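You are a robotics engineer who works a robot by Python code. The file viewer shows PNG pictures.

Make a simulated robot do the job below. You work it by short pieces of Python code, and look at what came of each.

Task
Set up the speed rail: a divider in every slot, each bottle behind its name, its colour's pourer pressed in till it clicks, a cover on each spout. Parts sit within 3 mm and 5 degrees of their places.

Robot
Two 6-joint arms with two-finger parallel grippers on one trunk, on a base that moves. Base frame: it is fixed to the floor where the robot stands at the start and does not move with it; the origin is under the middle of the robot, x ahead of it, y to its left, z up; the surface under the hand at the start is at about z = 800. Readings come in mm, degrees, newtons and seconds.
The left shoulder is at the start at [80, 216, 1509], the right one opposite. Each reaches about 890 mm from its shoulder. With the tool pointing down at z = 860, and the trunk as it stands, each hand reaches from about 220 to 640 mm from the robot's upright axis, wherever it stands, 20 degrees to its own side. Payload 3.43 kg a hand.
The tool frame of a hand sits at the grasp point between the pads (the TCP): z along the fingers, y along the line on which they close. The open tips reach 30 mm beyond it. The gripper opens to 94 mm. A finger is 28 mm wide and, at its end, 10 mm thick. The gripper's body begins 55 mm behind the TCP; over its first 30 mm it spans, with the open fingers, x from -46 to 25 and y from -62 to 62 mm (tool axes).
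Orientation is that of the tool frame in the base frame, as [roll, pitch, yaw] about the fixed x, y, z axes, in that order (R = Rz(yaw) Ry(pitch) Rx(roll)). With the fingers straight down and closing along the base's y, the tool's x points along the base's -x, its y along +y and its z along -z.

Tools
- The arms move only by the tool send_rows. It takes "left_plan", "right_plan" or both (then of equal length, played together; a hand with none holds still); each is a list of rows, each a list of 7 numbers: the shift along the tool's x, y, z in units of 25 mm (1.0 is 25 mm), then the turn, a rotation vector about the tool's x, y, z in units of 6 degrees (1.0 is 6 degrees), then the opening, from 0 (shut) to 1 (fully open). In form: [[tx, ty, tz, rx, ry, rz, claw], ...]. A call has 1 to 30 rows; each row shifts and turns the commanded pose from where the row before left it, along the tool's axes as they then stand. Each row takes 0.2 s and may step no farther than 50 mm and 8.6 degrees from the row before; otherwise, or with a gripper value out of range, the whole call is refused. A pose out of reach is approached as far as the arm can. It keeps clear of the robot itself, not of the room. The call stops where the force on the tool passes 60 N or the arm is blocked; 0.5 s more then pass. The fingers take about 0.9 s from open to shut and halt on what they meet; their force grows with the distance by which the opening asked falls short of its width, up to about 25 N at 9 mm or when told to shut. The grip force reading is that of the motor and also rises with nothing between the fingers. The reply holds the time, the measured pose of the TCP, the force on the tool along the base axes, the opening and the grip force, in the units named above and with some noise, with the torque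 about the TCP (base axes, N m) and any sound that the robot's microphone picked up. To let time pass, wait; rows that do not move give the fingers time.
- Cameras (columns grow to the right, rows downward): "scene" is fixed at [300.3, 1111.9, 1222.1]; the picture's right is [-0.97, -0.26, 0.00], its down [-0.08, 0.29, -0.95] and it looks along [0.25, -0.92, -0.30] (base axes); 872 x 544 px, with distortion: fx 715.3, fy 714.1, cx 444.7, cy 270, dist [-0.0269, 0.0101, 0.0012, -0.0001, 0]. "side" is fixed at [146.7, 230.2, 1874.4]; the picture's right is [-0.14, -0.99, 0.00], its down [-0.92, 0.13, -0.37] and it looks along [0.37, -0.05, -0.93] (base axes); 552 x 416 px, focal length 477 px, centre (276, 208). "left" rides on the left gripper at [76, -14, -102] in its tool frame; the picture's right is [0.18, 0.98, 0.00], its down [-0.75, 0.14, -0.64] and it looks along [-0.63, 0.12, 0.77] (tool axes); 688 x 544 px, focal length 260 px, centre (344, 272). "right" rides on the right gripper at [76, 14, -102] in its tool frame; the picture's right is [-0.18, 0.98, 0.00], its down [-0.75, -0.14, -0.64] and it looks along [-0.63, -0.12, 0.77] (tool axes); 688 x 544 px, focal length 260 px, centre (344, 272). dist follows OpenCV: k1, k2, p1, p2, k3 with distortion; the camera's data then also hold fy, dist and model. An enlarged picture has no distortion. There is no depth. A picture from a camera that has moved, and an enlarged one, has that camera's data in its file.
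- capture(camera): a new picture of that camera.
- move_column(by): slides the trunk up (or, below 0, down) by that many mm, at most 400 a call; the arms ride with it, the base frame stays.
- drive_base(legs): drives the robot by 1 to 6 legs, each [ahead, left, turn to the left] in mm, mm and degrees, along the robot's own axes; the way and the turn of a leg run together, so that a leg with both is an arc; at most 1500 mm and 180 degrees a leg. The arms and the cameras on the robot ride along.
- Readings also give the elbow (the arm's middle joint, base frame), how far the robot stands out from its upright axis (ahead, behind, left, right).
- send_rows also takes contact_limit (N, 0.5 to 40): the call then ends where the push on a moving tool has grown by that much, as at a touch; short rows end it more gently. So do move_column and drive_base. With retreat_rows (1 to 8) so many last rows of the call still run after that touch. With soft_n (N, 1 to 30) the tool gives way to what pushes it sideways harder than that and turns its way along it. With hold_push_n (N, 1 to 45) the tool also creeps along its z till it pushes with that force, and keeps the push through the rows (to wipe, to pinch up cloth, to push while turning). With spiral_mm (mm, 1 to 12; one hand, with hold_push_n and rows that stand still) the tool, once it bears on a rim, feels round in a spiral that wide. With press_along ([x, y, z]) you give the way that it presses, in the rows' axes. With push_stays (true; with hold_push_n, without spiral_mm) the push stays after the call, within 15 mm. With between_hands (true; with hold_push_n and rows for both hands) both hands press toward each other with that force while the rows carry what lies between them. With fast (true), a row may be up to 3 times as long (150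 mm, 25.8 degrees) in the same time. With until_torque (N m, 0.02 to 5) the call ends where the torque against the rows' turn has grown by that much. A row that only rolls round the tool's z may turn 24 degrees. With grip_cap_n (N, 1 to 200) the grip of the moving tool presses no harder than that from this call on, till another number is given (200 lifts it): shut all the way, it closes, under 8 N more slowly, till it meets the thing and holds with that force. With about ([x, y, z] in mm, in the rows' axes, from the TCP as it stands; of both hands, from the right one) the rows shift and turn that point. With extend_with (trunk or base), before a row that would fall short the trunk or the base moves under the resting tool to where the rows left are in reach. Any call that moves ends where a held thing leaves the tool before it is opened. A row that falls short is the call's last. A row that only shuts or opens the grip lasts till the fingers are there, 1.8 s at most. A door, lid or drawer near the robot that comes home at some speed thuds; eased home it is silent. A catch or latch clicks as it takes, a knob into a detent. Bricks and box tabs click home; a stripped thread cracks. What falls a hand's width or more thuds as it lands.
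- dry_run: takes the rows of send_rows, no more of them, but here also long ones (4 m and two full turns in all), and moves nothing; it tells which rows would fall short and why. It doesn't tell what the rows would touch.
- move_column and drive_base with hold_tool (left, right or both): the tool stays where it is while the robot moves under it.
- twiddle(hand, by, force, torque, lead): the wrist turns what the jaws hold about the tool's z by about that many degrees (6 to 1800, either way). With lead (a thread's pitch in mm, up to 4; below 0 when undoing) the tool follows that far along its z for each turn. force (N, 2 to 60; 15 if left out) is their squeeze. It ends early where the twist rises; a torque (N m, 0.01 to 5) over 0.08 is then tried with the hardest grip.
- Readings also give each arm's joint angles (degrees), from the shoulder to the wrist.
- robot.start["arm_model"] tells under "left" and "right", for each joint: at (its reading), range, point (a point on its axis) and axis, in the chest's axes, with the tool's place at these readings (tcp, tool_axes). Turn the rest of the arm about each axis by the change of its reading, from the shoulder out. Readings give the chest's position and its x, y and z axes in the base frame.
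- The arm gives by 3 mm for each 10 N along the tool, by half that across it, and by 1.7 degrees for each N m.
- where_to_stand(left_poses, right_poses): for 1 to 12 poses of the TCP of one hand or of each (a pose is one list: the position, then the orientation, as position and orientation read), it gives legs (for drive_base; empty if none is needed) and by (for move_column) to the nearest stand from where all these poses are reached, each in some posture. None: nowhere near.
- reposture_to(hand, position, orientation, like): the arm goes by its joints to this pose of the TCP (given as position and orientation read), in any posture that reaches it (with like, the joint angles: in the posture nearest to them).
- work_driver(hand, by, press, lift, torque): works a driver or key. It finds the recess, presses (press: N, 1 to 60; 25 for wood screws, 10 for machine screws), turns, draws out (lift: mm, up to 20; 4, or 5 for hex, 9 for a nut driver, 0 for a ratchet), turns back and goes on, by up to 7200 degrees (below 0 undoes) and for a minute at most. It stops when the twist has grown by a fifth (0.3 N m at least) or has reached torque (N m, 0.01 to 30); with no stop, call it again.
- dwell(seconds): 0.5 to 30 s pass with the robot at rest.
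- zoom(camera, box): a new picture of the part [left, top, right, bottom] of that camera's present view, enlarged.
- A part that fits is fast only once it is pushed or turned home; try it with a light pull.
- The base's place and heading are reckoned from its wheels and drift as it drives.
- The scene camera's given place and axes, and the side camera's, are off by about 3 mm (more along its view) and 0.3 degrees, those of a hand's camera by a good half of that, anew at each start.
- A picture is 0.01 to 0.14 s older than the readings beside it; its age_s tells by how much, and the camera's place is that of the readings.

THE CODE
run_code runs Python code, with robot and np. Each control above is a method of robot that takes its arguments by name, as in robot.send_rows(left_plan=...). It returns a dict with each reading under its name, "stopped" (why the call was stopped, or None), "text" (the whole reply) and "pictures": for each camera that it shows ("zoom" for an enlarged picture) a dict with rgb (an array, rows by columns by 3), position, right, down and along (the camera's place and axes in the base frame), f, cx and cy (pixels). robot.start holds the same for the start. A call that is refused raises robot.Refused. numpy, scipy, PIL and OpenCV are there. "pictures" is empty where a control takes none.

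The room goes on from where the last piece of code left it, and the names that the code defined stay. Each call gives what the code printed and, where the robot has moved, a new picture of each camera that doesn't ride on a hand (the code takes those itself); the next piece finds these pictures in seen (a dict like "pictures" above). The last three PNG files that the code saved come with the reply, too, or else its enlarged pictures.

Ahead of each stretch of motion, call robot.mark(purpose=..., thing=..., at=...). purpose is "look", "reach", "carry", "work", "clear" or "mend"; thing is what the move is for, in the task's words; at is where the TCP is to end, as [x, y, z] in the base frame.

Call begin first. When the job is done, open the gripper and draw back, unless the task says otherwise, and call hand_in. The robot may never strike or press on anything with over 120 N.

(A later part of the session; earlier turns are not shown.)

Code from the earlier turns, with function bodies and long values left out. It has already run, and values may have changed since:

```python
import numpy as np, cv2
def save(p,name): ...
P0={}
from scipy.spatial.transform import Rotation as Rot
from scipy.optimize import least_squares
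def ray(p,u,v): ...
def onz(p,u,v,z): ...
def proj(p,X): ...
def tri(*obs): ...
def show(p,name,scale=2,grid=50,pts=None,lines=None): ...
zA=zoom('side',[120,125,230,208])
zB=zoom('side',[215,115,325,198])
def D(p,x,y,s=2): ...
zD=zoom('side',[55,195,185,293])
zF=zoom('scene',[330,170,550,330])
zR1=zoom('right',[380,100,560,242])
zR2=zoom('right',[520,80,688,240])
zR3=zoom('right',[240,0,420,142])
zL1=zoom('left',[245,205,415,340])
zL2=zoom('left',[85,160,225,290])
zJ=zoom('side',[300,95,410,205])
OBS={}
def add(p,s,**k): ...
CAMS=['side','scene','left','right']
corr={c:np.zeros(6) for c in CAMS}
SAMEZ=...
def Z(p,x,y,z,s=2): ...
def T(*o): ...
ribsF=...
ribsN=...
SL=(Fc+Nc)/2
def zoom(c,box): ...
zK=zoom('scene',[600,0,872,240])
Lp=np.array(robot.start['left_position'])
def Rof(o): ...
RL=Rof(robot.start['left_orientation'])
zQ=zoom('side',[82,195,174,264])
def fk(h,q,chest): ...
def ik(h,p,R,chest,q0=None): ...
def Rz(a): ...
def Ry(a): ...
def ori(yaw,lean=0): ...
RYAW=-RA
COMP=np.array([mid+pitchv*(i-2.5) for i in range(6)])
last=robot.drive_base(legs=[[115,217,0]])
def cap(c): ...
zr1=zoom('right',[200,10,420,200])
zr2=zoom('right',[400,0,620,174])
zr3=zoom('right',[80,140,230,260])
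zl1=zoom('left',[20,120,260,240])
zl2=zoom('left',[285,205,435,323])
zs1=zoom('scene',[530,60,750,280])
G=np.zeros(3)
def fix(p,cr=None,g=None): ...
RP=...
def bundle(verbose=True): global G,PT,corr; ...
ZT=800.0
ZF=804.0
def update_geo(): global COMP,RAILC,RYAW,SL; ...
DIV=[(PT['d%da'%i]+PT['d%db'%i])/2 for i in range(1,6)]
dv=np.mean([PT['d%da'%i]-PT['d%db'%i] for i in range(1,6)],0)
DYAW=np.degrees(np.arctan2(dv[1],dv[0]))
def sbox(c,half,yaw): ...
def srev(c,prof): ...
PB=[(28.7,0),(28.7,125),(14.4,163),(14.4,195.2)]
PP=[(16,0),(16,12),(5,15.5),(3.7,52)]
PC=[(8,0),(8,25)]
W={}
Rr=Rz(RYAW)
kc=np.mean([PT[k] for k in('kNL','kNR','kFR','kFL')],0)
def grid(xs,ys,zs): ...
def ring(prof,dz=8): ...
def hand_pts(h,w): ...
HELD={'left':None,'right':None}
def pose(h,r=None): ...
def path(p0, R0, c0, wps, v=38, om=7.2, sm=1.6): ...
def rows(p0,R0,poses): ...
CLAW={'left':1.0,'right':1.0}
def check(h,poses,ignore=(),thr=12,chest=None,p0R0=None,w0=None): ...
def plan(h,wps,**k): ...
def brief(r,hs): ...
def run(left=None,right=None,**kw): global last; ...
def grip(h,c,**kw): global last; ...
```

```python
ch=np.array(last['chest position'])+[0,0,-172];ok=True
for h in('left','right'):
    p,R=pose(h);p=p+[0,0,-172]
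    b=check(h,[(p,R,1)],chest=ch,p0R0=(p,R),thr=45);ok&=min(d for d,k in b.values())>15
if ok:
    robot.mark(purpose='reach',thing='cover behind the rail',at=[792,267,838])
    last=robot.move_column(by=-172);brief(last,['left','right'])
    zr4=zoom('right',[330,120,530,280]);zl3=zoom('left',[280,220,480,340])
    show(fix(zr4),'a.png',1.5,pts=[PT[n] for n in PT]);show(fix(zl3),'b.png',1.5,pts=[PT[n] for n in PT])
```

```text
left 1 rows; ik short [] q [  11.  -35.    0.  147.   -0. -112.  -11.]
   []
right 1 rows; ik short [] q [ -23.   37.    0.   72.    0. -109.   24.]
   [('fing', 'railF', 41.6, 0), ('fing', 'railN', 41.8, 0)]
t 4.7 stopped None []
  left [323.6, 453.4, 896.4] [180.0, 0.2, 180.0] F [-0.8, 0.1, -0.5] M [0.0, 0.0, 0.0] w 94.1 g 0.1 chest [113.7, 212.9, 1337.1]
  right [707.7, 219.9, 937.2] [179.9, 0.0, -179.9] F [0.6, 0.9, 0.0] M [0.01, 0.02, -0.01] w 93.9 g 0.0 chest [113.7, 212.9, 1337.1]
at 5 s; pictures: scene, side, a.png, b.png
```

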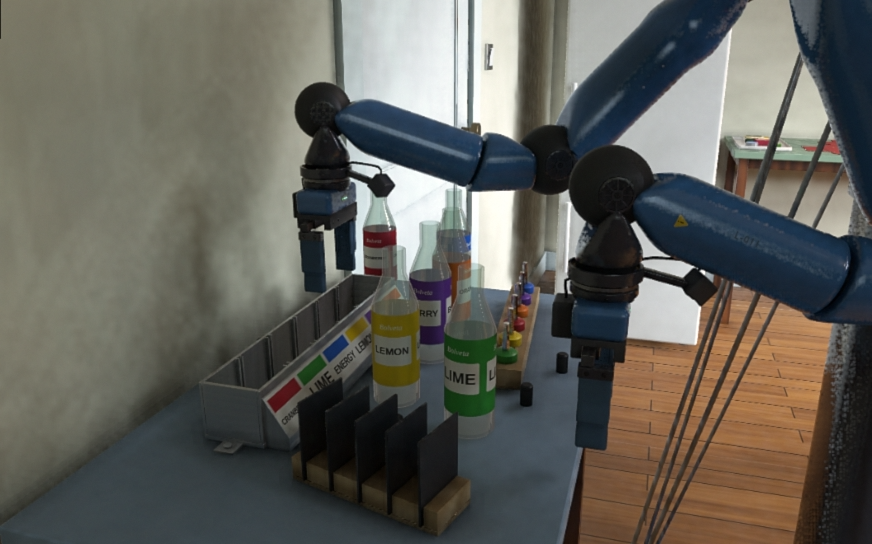

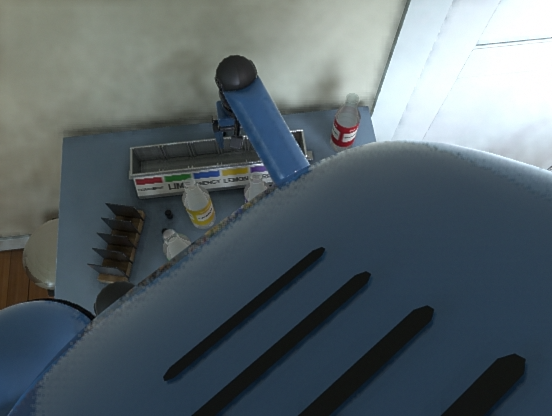

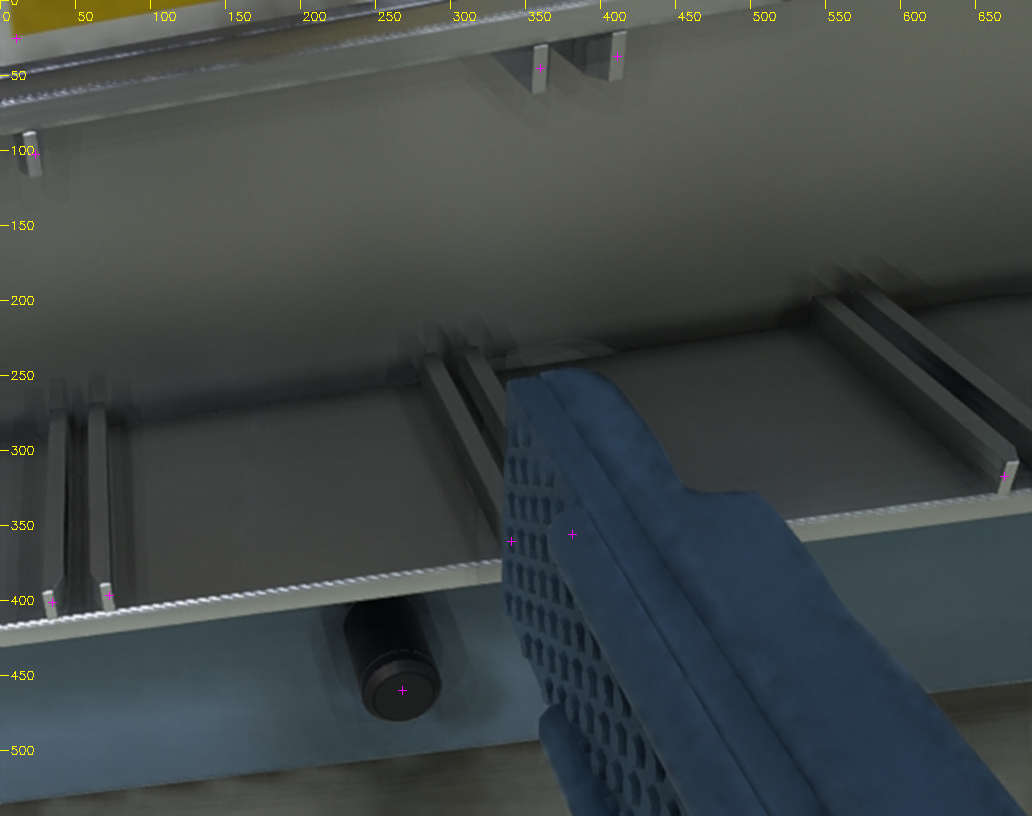

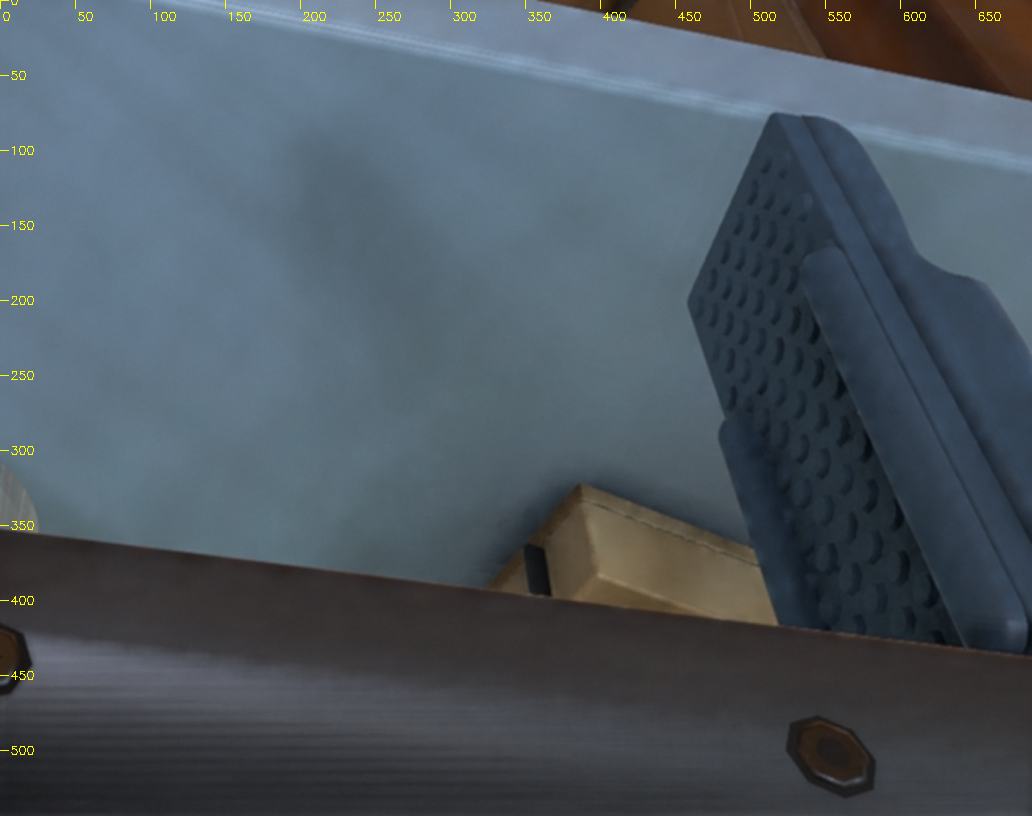

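```python
Rg=ori(8,16);g=np.array([*PT['c4'][:2],817.5])-Rg[:,2]*21
ps=plan('right',[(g+[-3,0,85],Rg,.42),(g+[0,0,25],Rg,.42,25),(g,Rg,.42,12)])
check('right',ps)
d=robot.dry_run(right_plan=rows(*pose('right'),ps));print(d['text'])
```

```text
right 9 rows; ik short [] q [-26.  48.   0.  32.  -5. -65.  19.]
   [('fing', 'table', 5.0, 8), ('fing', 'c4', 11.7, 7)]
every row is in reach
at 5 s; pictures: scene, side
```

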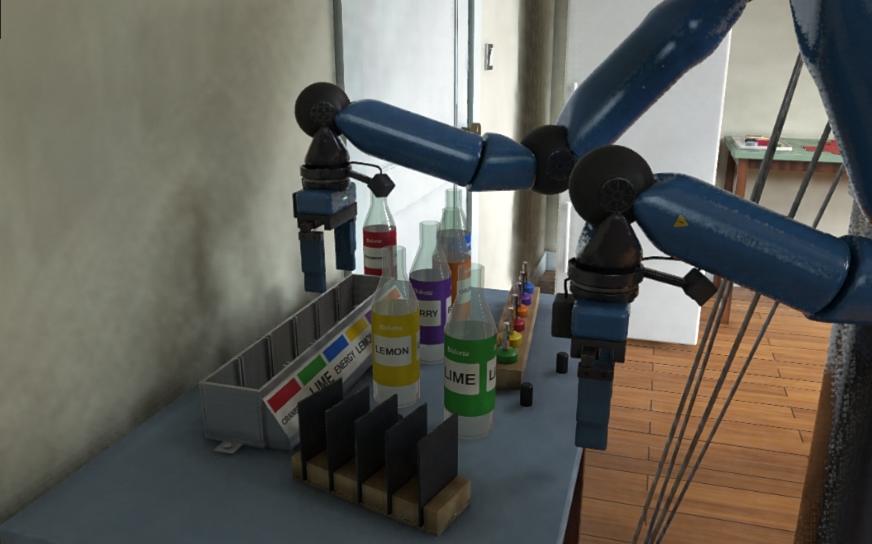

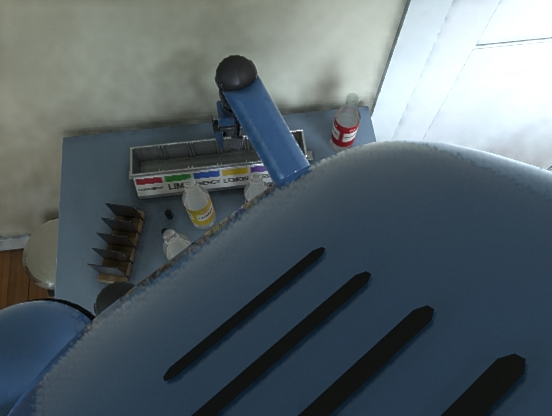

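```python
robot.mark(purpose='reach',thing='cover behind the rail',at=[float(x) for x in g])
ps=plan('right',[(g+[-3,0,85],Rg,.42),(g+[0,0,22],Rg,.42,25)])
run(right=ps);print(g+[0,0,22],Rot.from_matrix(Rg).as_euler('xyz',degrees=True))
def tp(h,v):
    p,R=pose(h);return p+np.atleast_2d(np.array(v,float))@R.T
def tips(h):
    a=last[h+'_width']/2;return tp(h,[(x,y,30) for x in(-14,14) for y in(a,-a)])
zr5=zoom('right',[250,140,450,300]);show(fix(zr5),'a.png',1.5,pts=np.vstack([PT['c4'],tips('right')]))
```

```text
t 7.1 stopped None ["right joints allow a turn about the tool's z of: [150.0, -190.0]"]
  right [791.6, 266.0, 859.0] [-179.9, 16.0, -172.2] F [0.4, 0.5, 0.3] M [0.01, 0.01, -0.01] w 40.0 g 0.0 chest [113.9, 213.1, 1337.1]
[792.  267.5 859.7] [-180.   16. -172.]
at 7 s; pictures: scene, side, a.png
```

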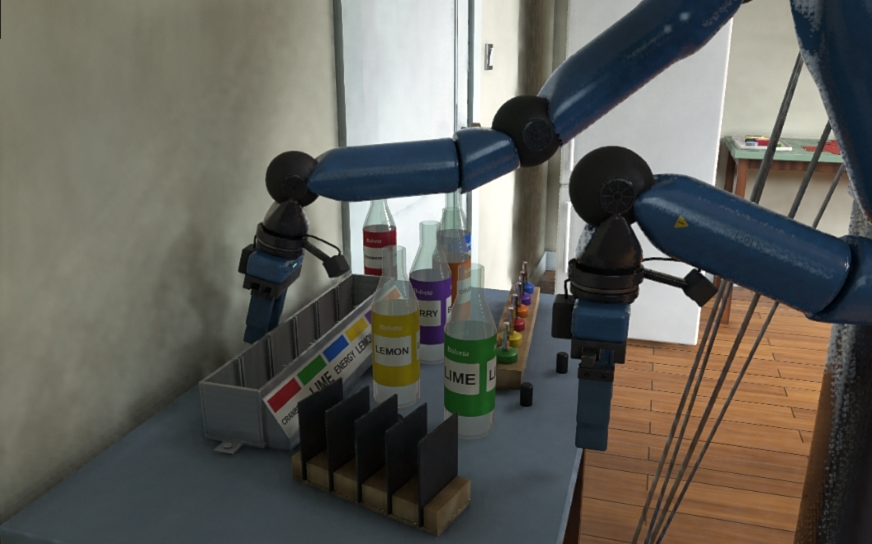

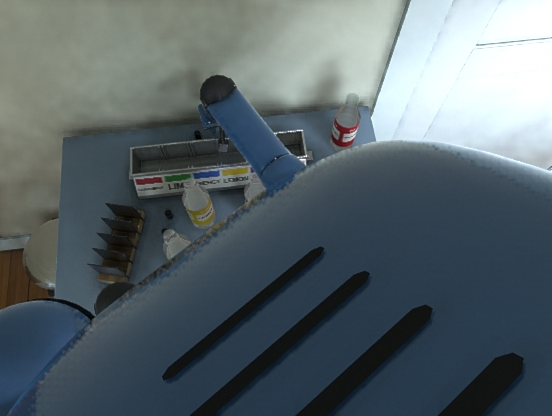

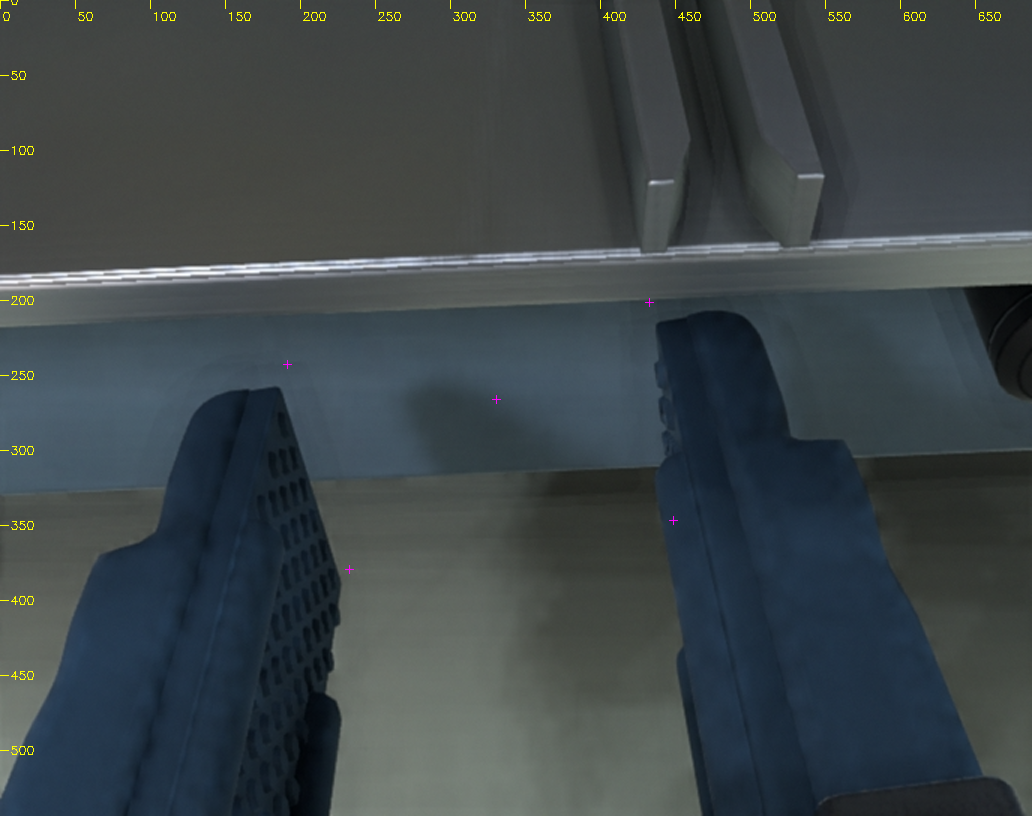

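```python
print(last['text'])
za=zoom('right',[400,130,560,260]);zb=zoom('side',[165,100,257,169]);pr=cap('right')
show(fix(za),'a.png',1.5);show(fix(zb),'b.png',2,pts=[PT['c4']]);show(fix(pr),'c.png',1.5,pts=[PT[n] for n in PT])
```

```text
t: 7.1
left_position: [324.7, 452.8, 895.8]
left_orientation: [180.0, 0.2, 180.0]
left_ft_force: [1.1, -0.1, -0.6]
left_wrist_torque: [0.02, -0.01, 0.02]
left_width: 94.1
left_gripper_force: 0.0
left_joint angles: [10.6, -34.8, 0.0, 146.5, 0.0, -111.7, -10.6]
left_elbow: [20.4, 396.5, 1019.7]
right_position: [791.6, 266.0, 859.0]
right_orientation: [-179.9, 16.0, -172.2]
right_ft_force: [0.4, 0.5, 0.3]
right_wrist_torque: [0.01, 0.01, -0.01]
right_width: 40.0
right_gripper_force: 0.0
right_joint angles: [-25.7, 46.1, 0.0, 40.3, -5.1, -71.2, 18.9]
right_elbow: [453.3, 120.4, 1112.8]
right joints allow a turn about the tool's z of: [150.0, -190.0]
trunk travel left (down, up): [-668.0, 172.0]
robot x, y, heading: [111.6, 214.8, -0.2]
stands out: [708.0, 409.0, 371.0, 371.0]
chest position: [113.9, 213.1, 1337.1]
chest axes: [[1.0, 0.0001, -0.0001], [-0.0001, 1.0, -0.0001], [0.0001, 0.0001, 1.0]]
at 7 s; pictures: a.png, b.png, c.png
```

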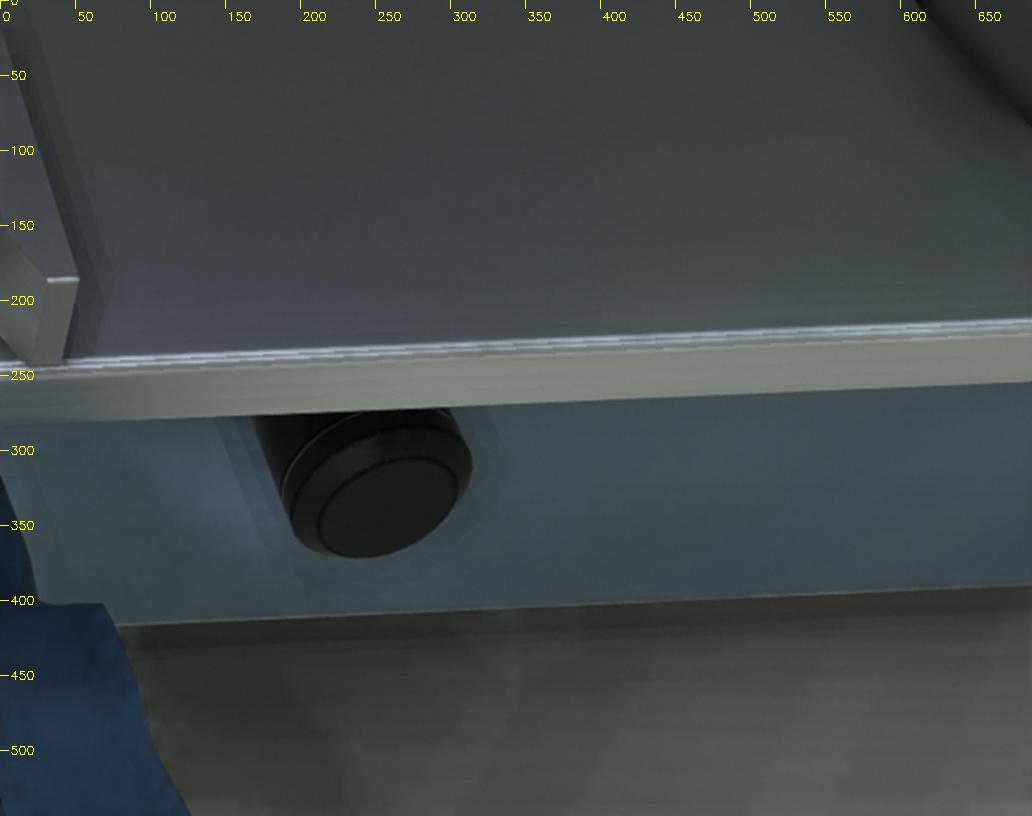

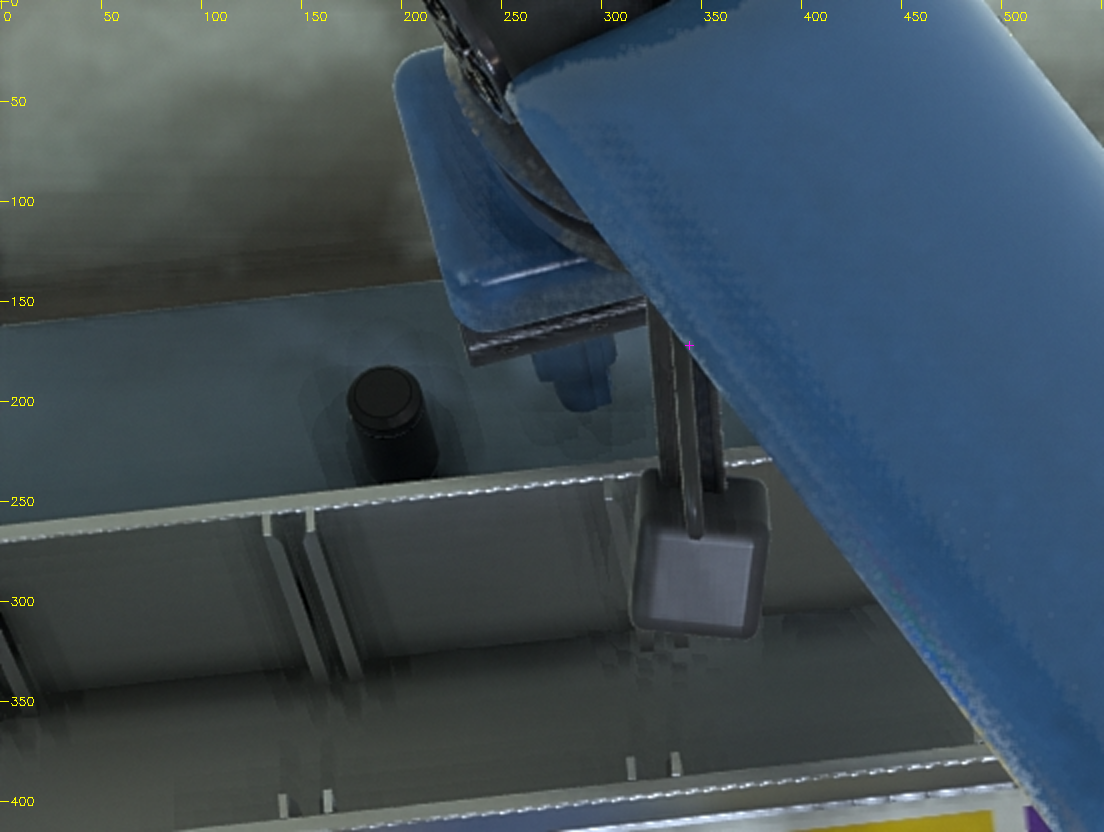

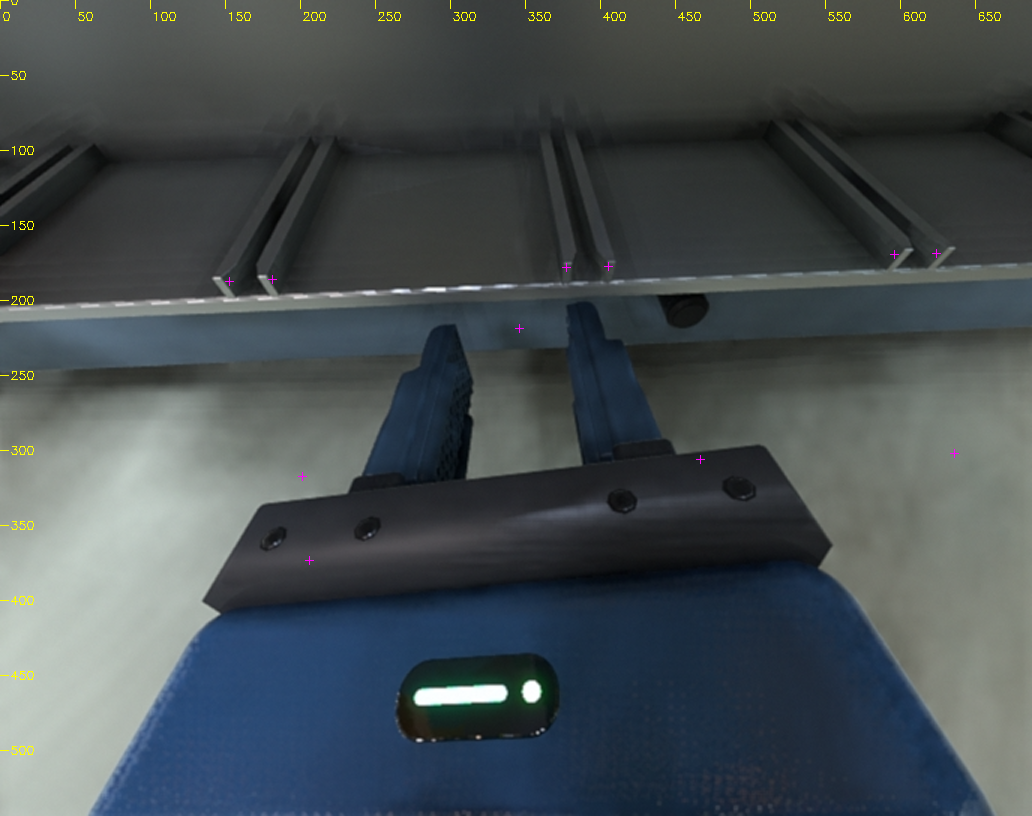

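```python
zc=zoom('right',[120,150,220,229]);zd=zoom('right',[570,130,670,209])
show(fix(zc),'a.png',1.5);show(fix(zd),'b.png',1.5)
print(T(D(za,388,507,1.5),D(zb,383,392)),Z(za,388,507,825,1.5),Z(zb,383,392,825))
```

```text
(array([793.5, 332.9, 828.7]), [0.1, 0.1]) [797.2 335.2 825. ] [795.6 333.4 825. ]
at 7 s; pictures: a.png, b.png
```

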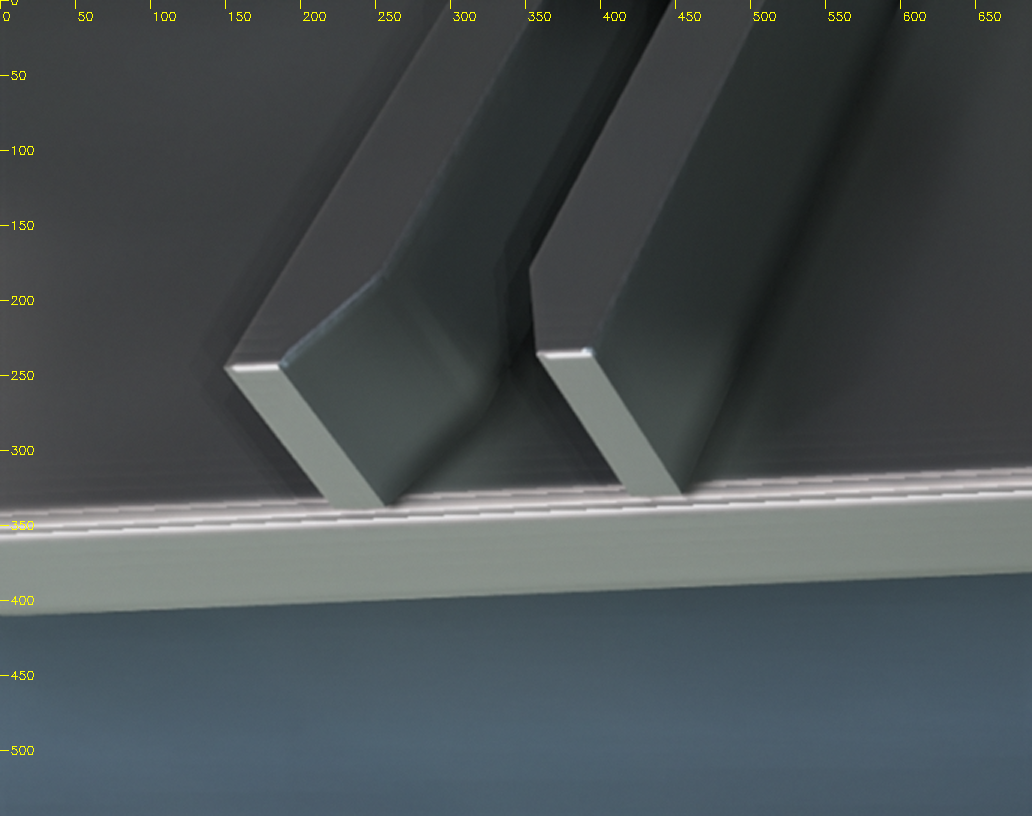

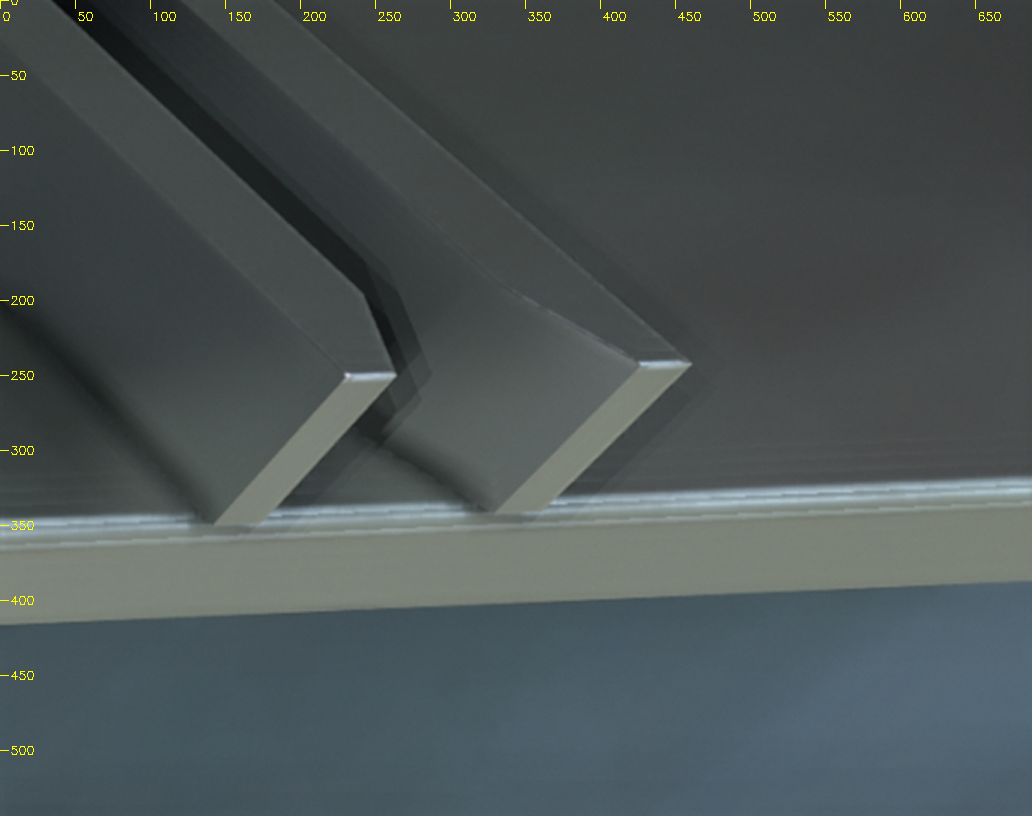

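```python
add(zc,1.5,F7=(306,435),F6=(610,423));add(zd,1.5,F3=(305,450),F2=(591,437));add(zr5,1.5,F5=(657,216),F4=(803,210))
add(zr4,1.5,F7=(49,604),F6=(107,597),N5=(540,69),N4=(617,56),N6=(32,154),F3=(1007,478),c4=(402,694))
add(za,1.5,c4n=(388,507));add(zb,2,c4n=(383,392));SAMEZ[1].append('c4n')
bundle(False);update_geo();print(SL,PT['c4n'],PT['c4'],PT['d1a'],PT['Blime'],PT['sg'])
W['c4']=srev([*PT['c4n'][:2],ZT],PC)
show(fix(zr5),'a.png',1.5,pts=np.vstack([PT['F5'],PT['F4'],tips('right')]))
```

```text
side [0.74, 0.95, 6.48, -0.01, -0.03, 0.2]
scene [-1.75, -1.12, 4.31, 0.07, -0.13, 0.08]
left [1.76, -1.88, -2.32, -0.34, -0.04, 0.06]
right [1.19, -1.72, -1.89, 0.01, 0.04, -0.29]
G [-1.28, -3.92, -0.04] [array([-0.2,  0.5]), array([0.3, 0. ])]
sg [450.8 250.5 879.8] [('sc', 0.4), ('si', 0.3), ('le', 0.8), ('le', 0.3)]
sy [454.8 194.8 879.7] [('sc', 0.3), ('si', 0.2), ('le', 1.2), ('le', 0.4)]
c1 [412.9 313.  826.6] [('sc', 0.5), ('si', 0.3), ('le', 1.2), ('le', 0.2)]
c2 [380.7 208.7 826.6] [('sc', 0.1), ('si', 0.3), ('le', 0.8), ('le', 0.3)]
c3 [380.9 -28.7 826.3] [('sc', 0.2), ('si', 0.8), ('le', 0.7)]
d2b [549.8 489.7 893.5] [('si', 0.2), ('sc', 0.6), ('le', 0.7)]
d5b [449.5 519.1 893.4] [('si', 0.2), ('sc', 0.8), ('le', 0.6)]
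[[708.6 419.4 871.2]
 [706.9 351.7 871.2]
 [705.2 283.9 871.2]
 [703.6 216.2 871.2]
 [701.9 148.4 871.2]] [793.1 334.9 826.7] [795.3 269.7 826.7] [601.1 542.4 893.7] [466.8 387.4 995.9] [450.8 250.5 879.8]
at 7 s; pictures: a.png
```

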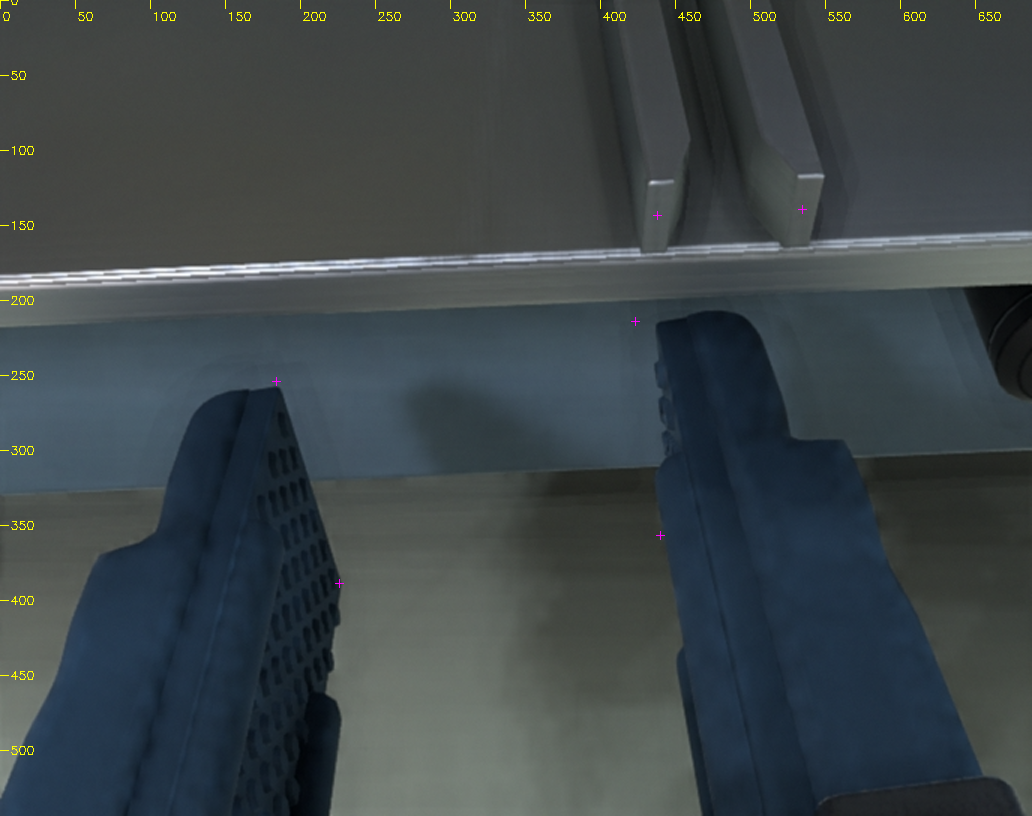

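```python
ze=zoom('left',[200,175,320,270]);zf=zoom('left',[380,205,500,300])
show(fix(ze),'a.png',1.5,pts=tips('left'));show(fix(zf),'b.png',1.5,pts=tips('left'))
zg=zoom('scene',[215,240,355,360]);show(fix(zg),'c.png',1.5,pts=tp('right',[(14,30,30),(-14,30,30),(14,20,30),(-14,20,30)]))
```

```text
at 7 s; pictures: a.png, b.png, c.png
```

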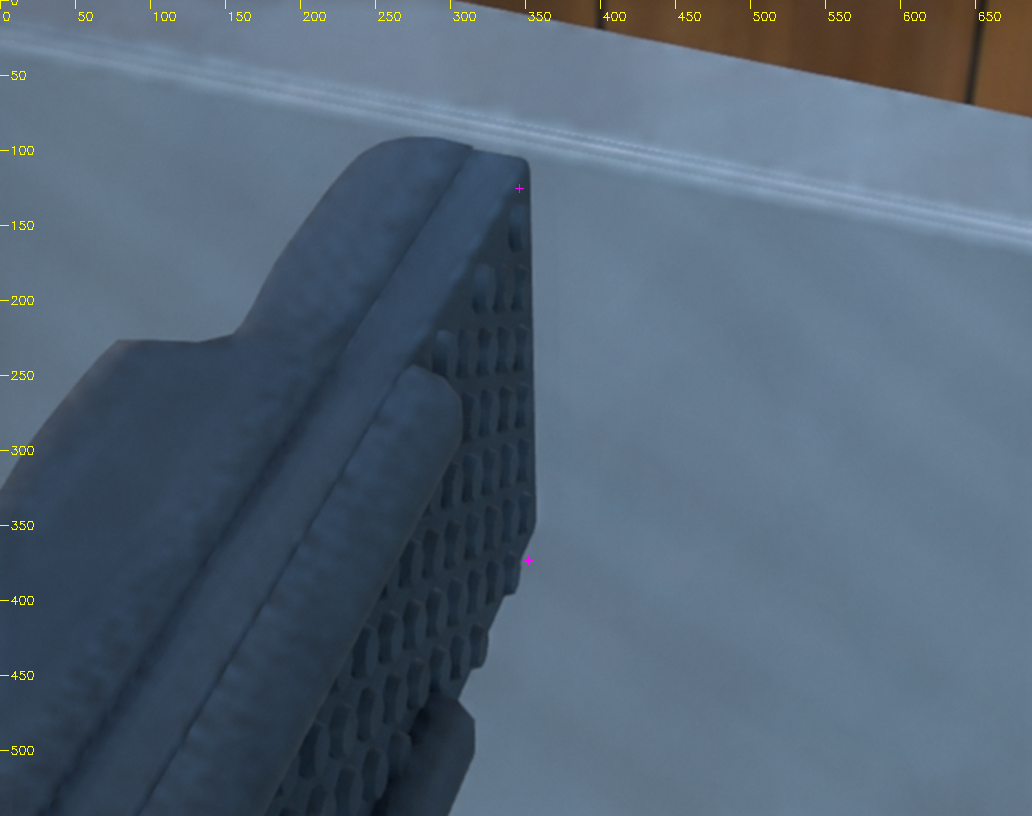

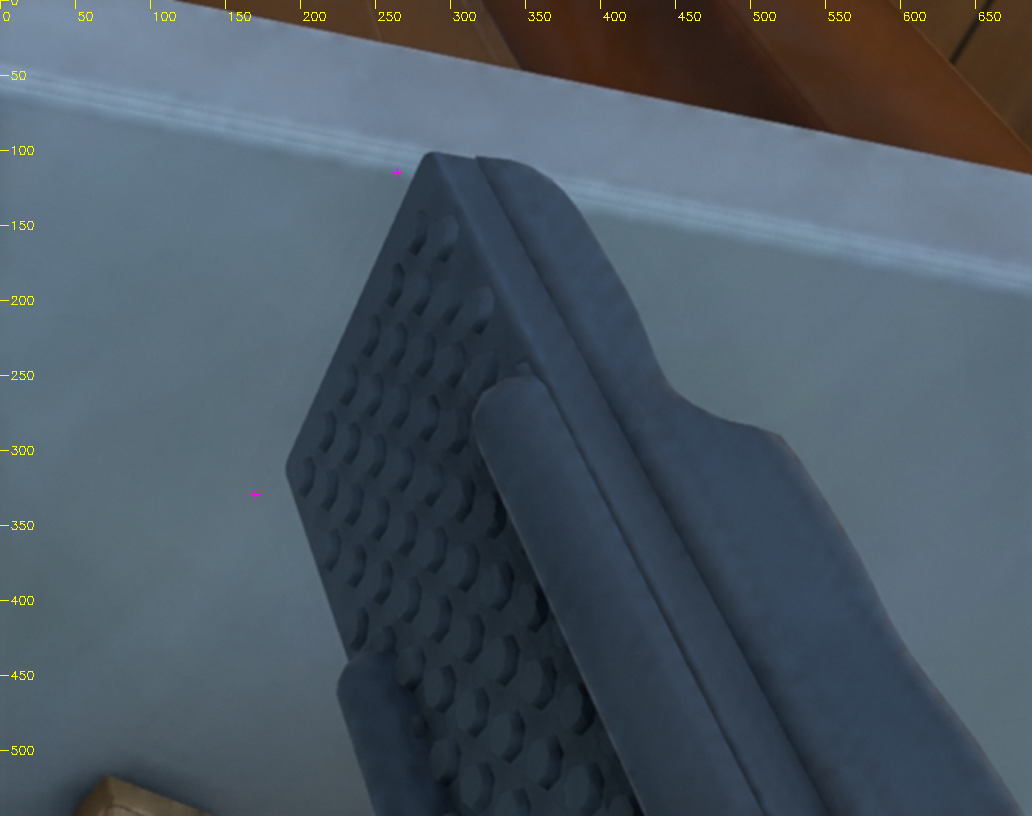

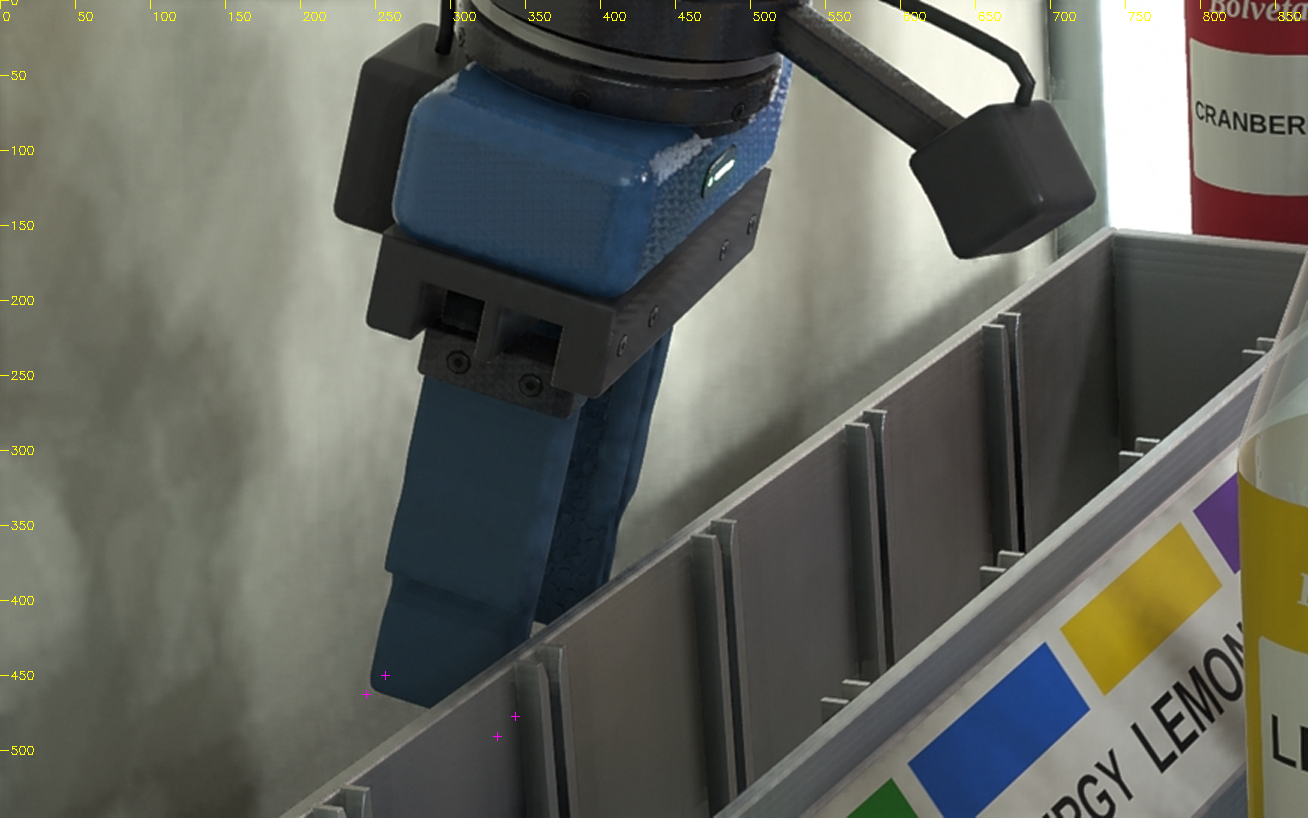

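```python
FT=[]
def addft(p,h,lst):
    for x,y,sx,sy in lst: FT.append((D(p,x,y,1.5),pose(h),last[h+'_width'],sx,sy))
addft(zr5,'right',[(280,386,1,-1),(656,321,1,1),(342,583,-1,-1)])
addft(ze,'left',[(529,156,1,-1),(537,526,-1,-1)]);addft(zf,'left',[(427,151,1,1),(285,468,-1,1)])
FP=np.array([14,.5,30])
def bundle(verbose=True):
    global corr,PT,G,FP
    names=[n for n in OBS if len(OBS[n])>=2]
    X0=np.array([PT[n] if n in PT else tri(*[(fix(p),u,v) for p,u,v in OBS[n]])[0] for n in names])
    pics={}
    for n in names:
        for p,u,v in OBS[n]: pics[id(p)]=p
    def err(q,X,u,v):
        d=X-q['position'];zc=d@q['along']
        return np.array([d@q['right']-(u-q['cx'])*zc/q['f'],d@q['down']-(v-q['cy'])*zc/q['f']])
    def res(x,detail=False):
        cr={c:x[6*i:6*i+6] for i,c in enumerate(CAMS)};g=x[24:27];f3=x[27:30]
        X=dict(zip(names,x[30:].reshape(-1,3)))
        fp={k:fix(p,cr,g) for k,p in pics.items()}
        r=[];det={}
        for n in names:
            for p,u,v in OBS[n]:
                e=err(fp[id(p)],X[n],u,v)
                r+=list(e/(0.8 if p.get('old') else 0.4));det.setdefault(n,[]).append((p['cam'][:2],round(float(np.hypot(*e)),1)))
        for (p,u,v),Xk,old in RP:
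            e=err(fix(p,cr,np.zeros(3) if old else g),Xk,u,v);r+=list(e/0.6);det.setdefault('RP',[]).append(np.round(e,1))
        for (p,u,v),(tp_,tR),w,sx,sy in FT:
            e=err(fix(p,cr,g),tp_+tR@[sx*f3[0],sy*(w/2+f3[1]),f3[2]],u,v);r+=list(e/0.15);det.setdefault('FT',[]).append(np.round(e,1))
        r+=list((f3-[14,.5,30])/[.5,1,.4])
        for c in CAMS:
            s=np.array([2,2,4,.2,.2,.2]) if c in('side','scene') else np.array([1.1,1.1,2,.15,.15,.15])
            r+=list(cr[c]/s)
        for gg in SAMEZ:
            zz=np.array([X[n][2] for n in gg if n in X]);r+=list((zz-zz.mean())/0.3)
        return (X,det) if detail else np.array(r)
    x0=np.r_[np.concatenate([corr[c] for c in CAMS]),G,FP,X0.ravel()]
    s=least_squares(res,x0,loss='soft_l1',f_scale=2,max_nfev=25)
    corr={c:s.x[6*i:6*i+6] for i,c in enumerate(CAMS)};G=s.x[24:27];FP=s.x[27:30]
    PT,det=res(s.x,True)
    for c in CAMS: print(c,[round(float(a),2) for a in corr[c]])
    print('G',[round(float(a),2) for a in G],det['RP'],'FP',FP,det['FT'])
    for n in names:
        if verbose or max(e for _,e in det[n])>.7: print(n,np.round(PT[n],1),det[n])
bundle(False);update_geo();print(SL,PT['c4n'],PT['c4'],PT['d1a'],PT['Blime'],PT['sg'])
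```

```text
side [1.06, 0.11, 7.15, -0.05, 0.02, 0.23]
scene [-2.03, -1.31, 6.4, 0.09, -0.08, 0.06]
left [0.17, 1.06, -2.27, 0.1, 0.02, 0.1]
right [-0.0, -1.93, -2.03, -0.0, 0.02, -0.25]
G [-1.25, -3.69, -0.03] [array([-0.1,  0.9]), array([0.6, 0.5])] FP [13.8  0.9 30.4] [array([ 0.1, -0.1]), array([-0.1,  0.1]), array([-0. , -0.1]), array([-0. ,  0.2]), array([-0.1,  0.2]), array([ 0. , -0.2]), array([0.1, 0. ])]
sg [450.8 249.6 880.3] [('sc', 0.2), ('si', 0.3), ('le', 1.5), ('le', 0.3)]
sy [454.8 193.9 880.3] [('sc', 0.1), ('si', 0.2), ('le', 1.9), ('le', 0.4)]
c1 [412.8 311.9 827.1] [('sc', 0.5), ('si', 0.2), ('le', 1.8), ('le', 0.1)]
c2 [380.7 207.4 827.1] [('sc', 0.1), ('si', 0.3), ('le', 1.3), ('le', 0.4)]
c3 [380.9 -29.7 826.9] [('sc', 0.3), ('si', 0.5), ('le', 1.2)]
kNL [425.3 277.3 828.4] [('sc', 0.5), ('si', 0.1), ('le', 1.2), ('le', 0.1)]
kNR [448.5 -59.8 828.3] [('sc', 0.1), ('si', 0.2), ('le', 1.2)]
kFL [472.1 281.1 828.3] [('si', 0.2), ('le', 1.3)]
d5b [449.6 517.9 893.7] [('si', 0.2), ('sc', 0.9), ('le', 0.7)]
[[708.3 418.2 871.3]
 [706.6 350.4 871.3]
 [704.9 282.7 871.3]
 [703.1 215.  871.3]
 [701.4 147.3 871.3]] [792.5 333.5 827.1] [794.9 268.4 827. ] [600.9 541.  893.9] [466.8 386.3 996.2] [450.8 249.6 880.3]
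at 7 s; pictures: none, as the robot has not moved
```

```python
def build_W():
    global ZT,ZF,DIV,DYAW
    ZT=float(PT['c5'][2]-25);ZF=ZT+4;Rr=Rz(RYAW);zr=RAILC[2]-35
    W['table']=sbox([586,288,ZT-15],[250,400,15],RYAW);W['wall']=sbox([848+50,268,1000],[50,2000,1000],RYAW)
    W['railF']=sbox([*(RAILC+Rr@[35.7,0,0])[:2],zr],[2,208,35],RYAW);W['railN']=sbox([*(RAILC+Rr@[-35.7,0,0])[:2],zr],[2,208,35],RYAW)
    W['railL']=sbox([*(RAILC+Rr@[0,206,0])[:2],zr],[37,2,35],RYAW);W['railR']=sbox([*(RAILC+Rr@[0,-206,0])[:2],zr],[37,2,35],RYAW)
    W['label']=sbox([*(RAILC+Rr@[-52,0,0])[:2],ZT+28],[15,206,30],RYAW)
    DIV=[(PT['d%da'%i]+PT['d%db'%i])/2 for i in range(1,6)]
    W['drack']=sbox([*np.mean(DIV,0)[:2],ZT+14],[33,86,14],DYAW)
    for i in range(5): W['d%d'%(i+1)]=sbox([*DIV[i][:2],DIV[i][2]-44],[33,1.6,44],DYAW)
    for n in 'lemon berry orange energy lime cran'.split(): W['B'+n]=srev([*PT['B'+n][:2],PT['B'+n][2]-195],PB)
    for n in 'gyropb': W['s'+n]=srev([*PT['s'+n][:2],PT['s'+n][2]-52],PP)
    for i in (1,2,3,5,6): W['c%d'%i]=srev([*PT['c%d'%i][:2],ZT],PC)
build_W();W['c4']=srev([*PT['c4n'][:2],ZT],PC)
for dz in(0,-20,-35):
  for yaw,lean in((8,16),(8,20),(15,20),(15,23),(20,18)):
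    ch=np.array(last['chest position'])+[0,0,dz];Rg=ori(yaw,lean)
    g=np.array([*PT['c4n'][:2],ZT+18.5])-Rg[:,2]*21
    print(dz,yaw,lean,np.round(g));check('right',[(g,Rg,.4)],ignore=['c4'],chest=ch,p0R0=(g,Rg),w0=34,thr=22)
```

```text
0 8 16 [787. 333. 841.]
right 1 rows; ik short [(0, 10.0)] q [-31.  58.   0.  13.  -7. -55.  27.]
   [('fing', 'table', 6.0, 0), ('fing', 'railF', 13.1, 0), ('body', 'railF', 15.3, 0)]
0 8 20 [785. 332. 840.]
right 1 rows; ik short [(0, 1.9)] q [-32.  58.   0.  13. -10. -52.  29.]
   [('fing', 'table', 5.3, 0), ('fing', 'railF', 8.6, 0), ('body', 'railF', 12.0, 0)]
0 15 20 [786. 332. 840.]
right 1 rows; ik short [] q [-31.  56.   0.  17.  -7. -53.  19.]
   [('fing', 'table', 5.3, 0), ('fing', 'railF', 6.1, 0), ('body', 'railF', 12.0, 0)]
0 15 23 [785. 331. 840.]
right 1 rows; ik short [] q [-31.  49.   0.  30.  -8. -57.  19.]
   [('fing', 'railF', 2.8, 0), ('fing', 'table', 4.7, 0), ('body', 'railF', 9.3, 0), ('cam', 'railN', 18.2, 0)]
0 20 18 [786. 331. 840.]
right 1 rows; ik short [(0, 2.9)] q [-30.  58.   0.  13.  -4. -53.  12.]
   [('fing', 'table', 5.6, 0), ('fing', 'railF', 7.0, 0), ('body', 'railF', 13.7, 0)]
-20 8 16 [787. 333. 841.]
right 1 rows; ik short [(0, 3.3)] q [-31.  60.   0.  13.  -7. -58.  26.]
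   [('fing', 'table', 6.0, 0), ('fing', 'railF', 13.1, 0), ('body', 'railF', 15.3, 0)]
-20 8 20 [785. 332. 840.]
right 1 rows; ik short [] q [-32.  52.   0.  28.  -9. -62.  27.]
   [('fing', 'table', 5.3, 0), ('fing', 'railF', 8.6, 0), ('body', 'railF', 12.0, 0)]
-20 15 20 [786. 332. 840.]
right 1 rows; ik short [] q [-31.  50.   0.  31.  -6. -63.  18.]
   [('fing', 'table', 5.3, 0), ('fing', 'railF', 6.1, 0), ('body', 'railF', 12.0, 0)]
-20 15 23 [785. 331. 840.]
right 1 rows; ik short [] q [-31.  47.   0.  38.  -7. -63.  18.]
   [('fing', 'railF', 2.8, 0), ('fing', 'table', 4.7, 0), ('body', 'railF', 9.3, 0), ('arm', 'Bberry', 16.2, 0), ('cam', 'railN', 18.2, 0)]
-20 20 18 [786. 331. 840.]
right 1 rows; ik short [] q [-30.  53.   0.  26.  -4. -62.  12.]
   [('fing', 'table', 5.6, 0), ('fing', 'railF', 7.0, 0), ('body', 'railF', 13.7, 0)]
-35 8 16 [787. 333. 841.]
right 1 rows; ik short [] q [-31.  58.   0.  21.  -7. -64.  26.]
   [('fing', 'table', 6.0, 0), ('fing', 'railF', 13.1, 0), ('body', 'railF', 15.3, 0)]
-35 8 20 [785. 332. 840.]
right 1 rows; ik short [] q [-32.  50.   0.  34.  -9. -66.  26.]
   [('fing', 'table', 5.3, 0), ('fing', 'railF', 8.6, 0), ('body', 'railF', 12.0, 0)]
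-35 15 20 [786. 332. 840.]
right 1 rows; ik short [] q [-31.  49.   0.  37.  -6. -67.  18.]
   [('fing', 'table', 5.3, 0), ('fing', 'railF', 6.1, 0), ('body', 'railF', 12.0, 0), ('arm', 'Bberry', 19.2, 0)]
-35 15 23 [785. 331. 840.]
right 1 rows; ik short [] q [-31.  46.   0.  42.  -7. -66.  18.]
   [('fing', 'railF', 2.8, 0), ('fing', 'table', 4.7, 0), ('arm', 'Bberry', 7.4, 0), ('body', 'railF', 9.3, 0), ('cam', 'railN', 18.2, 0)]
-35 20 18 [786. 331. 840.]
right 1 rows; ik short [] q [-30.  51.   0.  33.  -3. -67.  11.]
   [('fing', 'table', 5.6, 0), ('fing', 'railF', 7.0, 0), ('body', 'railF', 13.7, 0)]
at 7 s; pictures: none, as the robot has not moved
```

```python
Rg=ori(12,19);g=np.array([*PT['c4n'][:2],ZT+18.5])-Rg[:,2]*21
robot.mark(purpose='mend',thing='cover behind the rail',at=[float(x) for x in g])
last=robot.move_column(by=-22,hold_tool='right');brief(last,['left','right'])
p,R=pose('right')
ps=plan('right',[(p+[0,8,20],R,.42,20),(g+[0,-3,38],Rg,.42,25),(g+[0,0,14],Rg,.42,14)],sm=1.2)
b=check('right',ps)
d=robot.dry_run(right_plan=rows(*pose('right'),ps));print(d['text'])
if min(d_ for d_,k in b.values())>5 and 'every row' in d['text']:
    run(right=ps)
    zr5=zoom('right',[250,140,450,300]);show(fix(zr5),'a.png',1.5,pts=np.vstack([PT['c4n'],tips('right')]))
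```

```text
t 8.0 stopped None []
  left [324.2, 453.3, 873.9] [180.0, 0.2, 180.0] F [0.6, 0.3, 0.4] M [-0.02, 0.0, 0.0] w 94.1 g 0.0 chest [114.7, 213.0, 1314.1]
  right [791.9, 266.0, 859.5] [-179.9, 16.0, -172.2] F [-0.7, -0.7, 0.0] M [-0.02, 0.0, 0.0] w 40.0 g 0.0 chest [114.7, 213.0, 1314.1]
right 7 rows; ik short [] q [-31.  50.   0.  35.  -7. -67.  21.]
   [('fing', 'c4', 11.6, 5)]
every row is in reach
t 9.9 stopped None ["right joints allow a turn about the tool's z of: [150.0, -190.0]"]
  right [785.6, 331.5, 852.6] [179.9, 19.0, -167.7] F [0.2, 0.9, -1.0] M [-0.01, -0.08, 0.0] w 40.0 g 0.0 chest [114.4, 212.9, 1314.6]
at 10 s; pictures: scene, side, a.png
```

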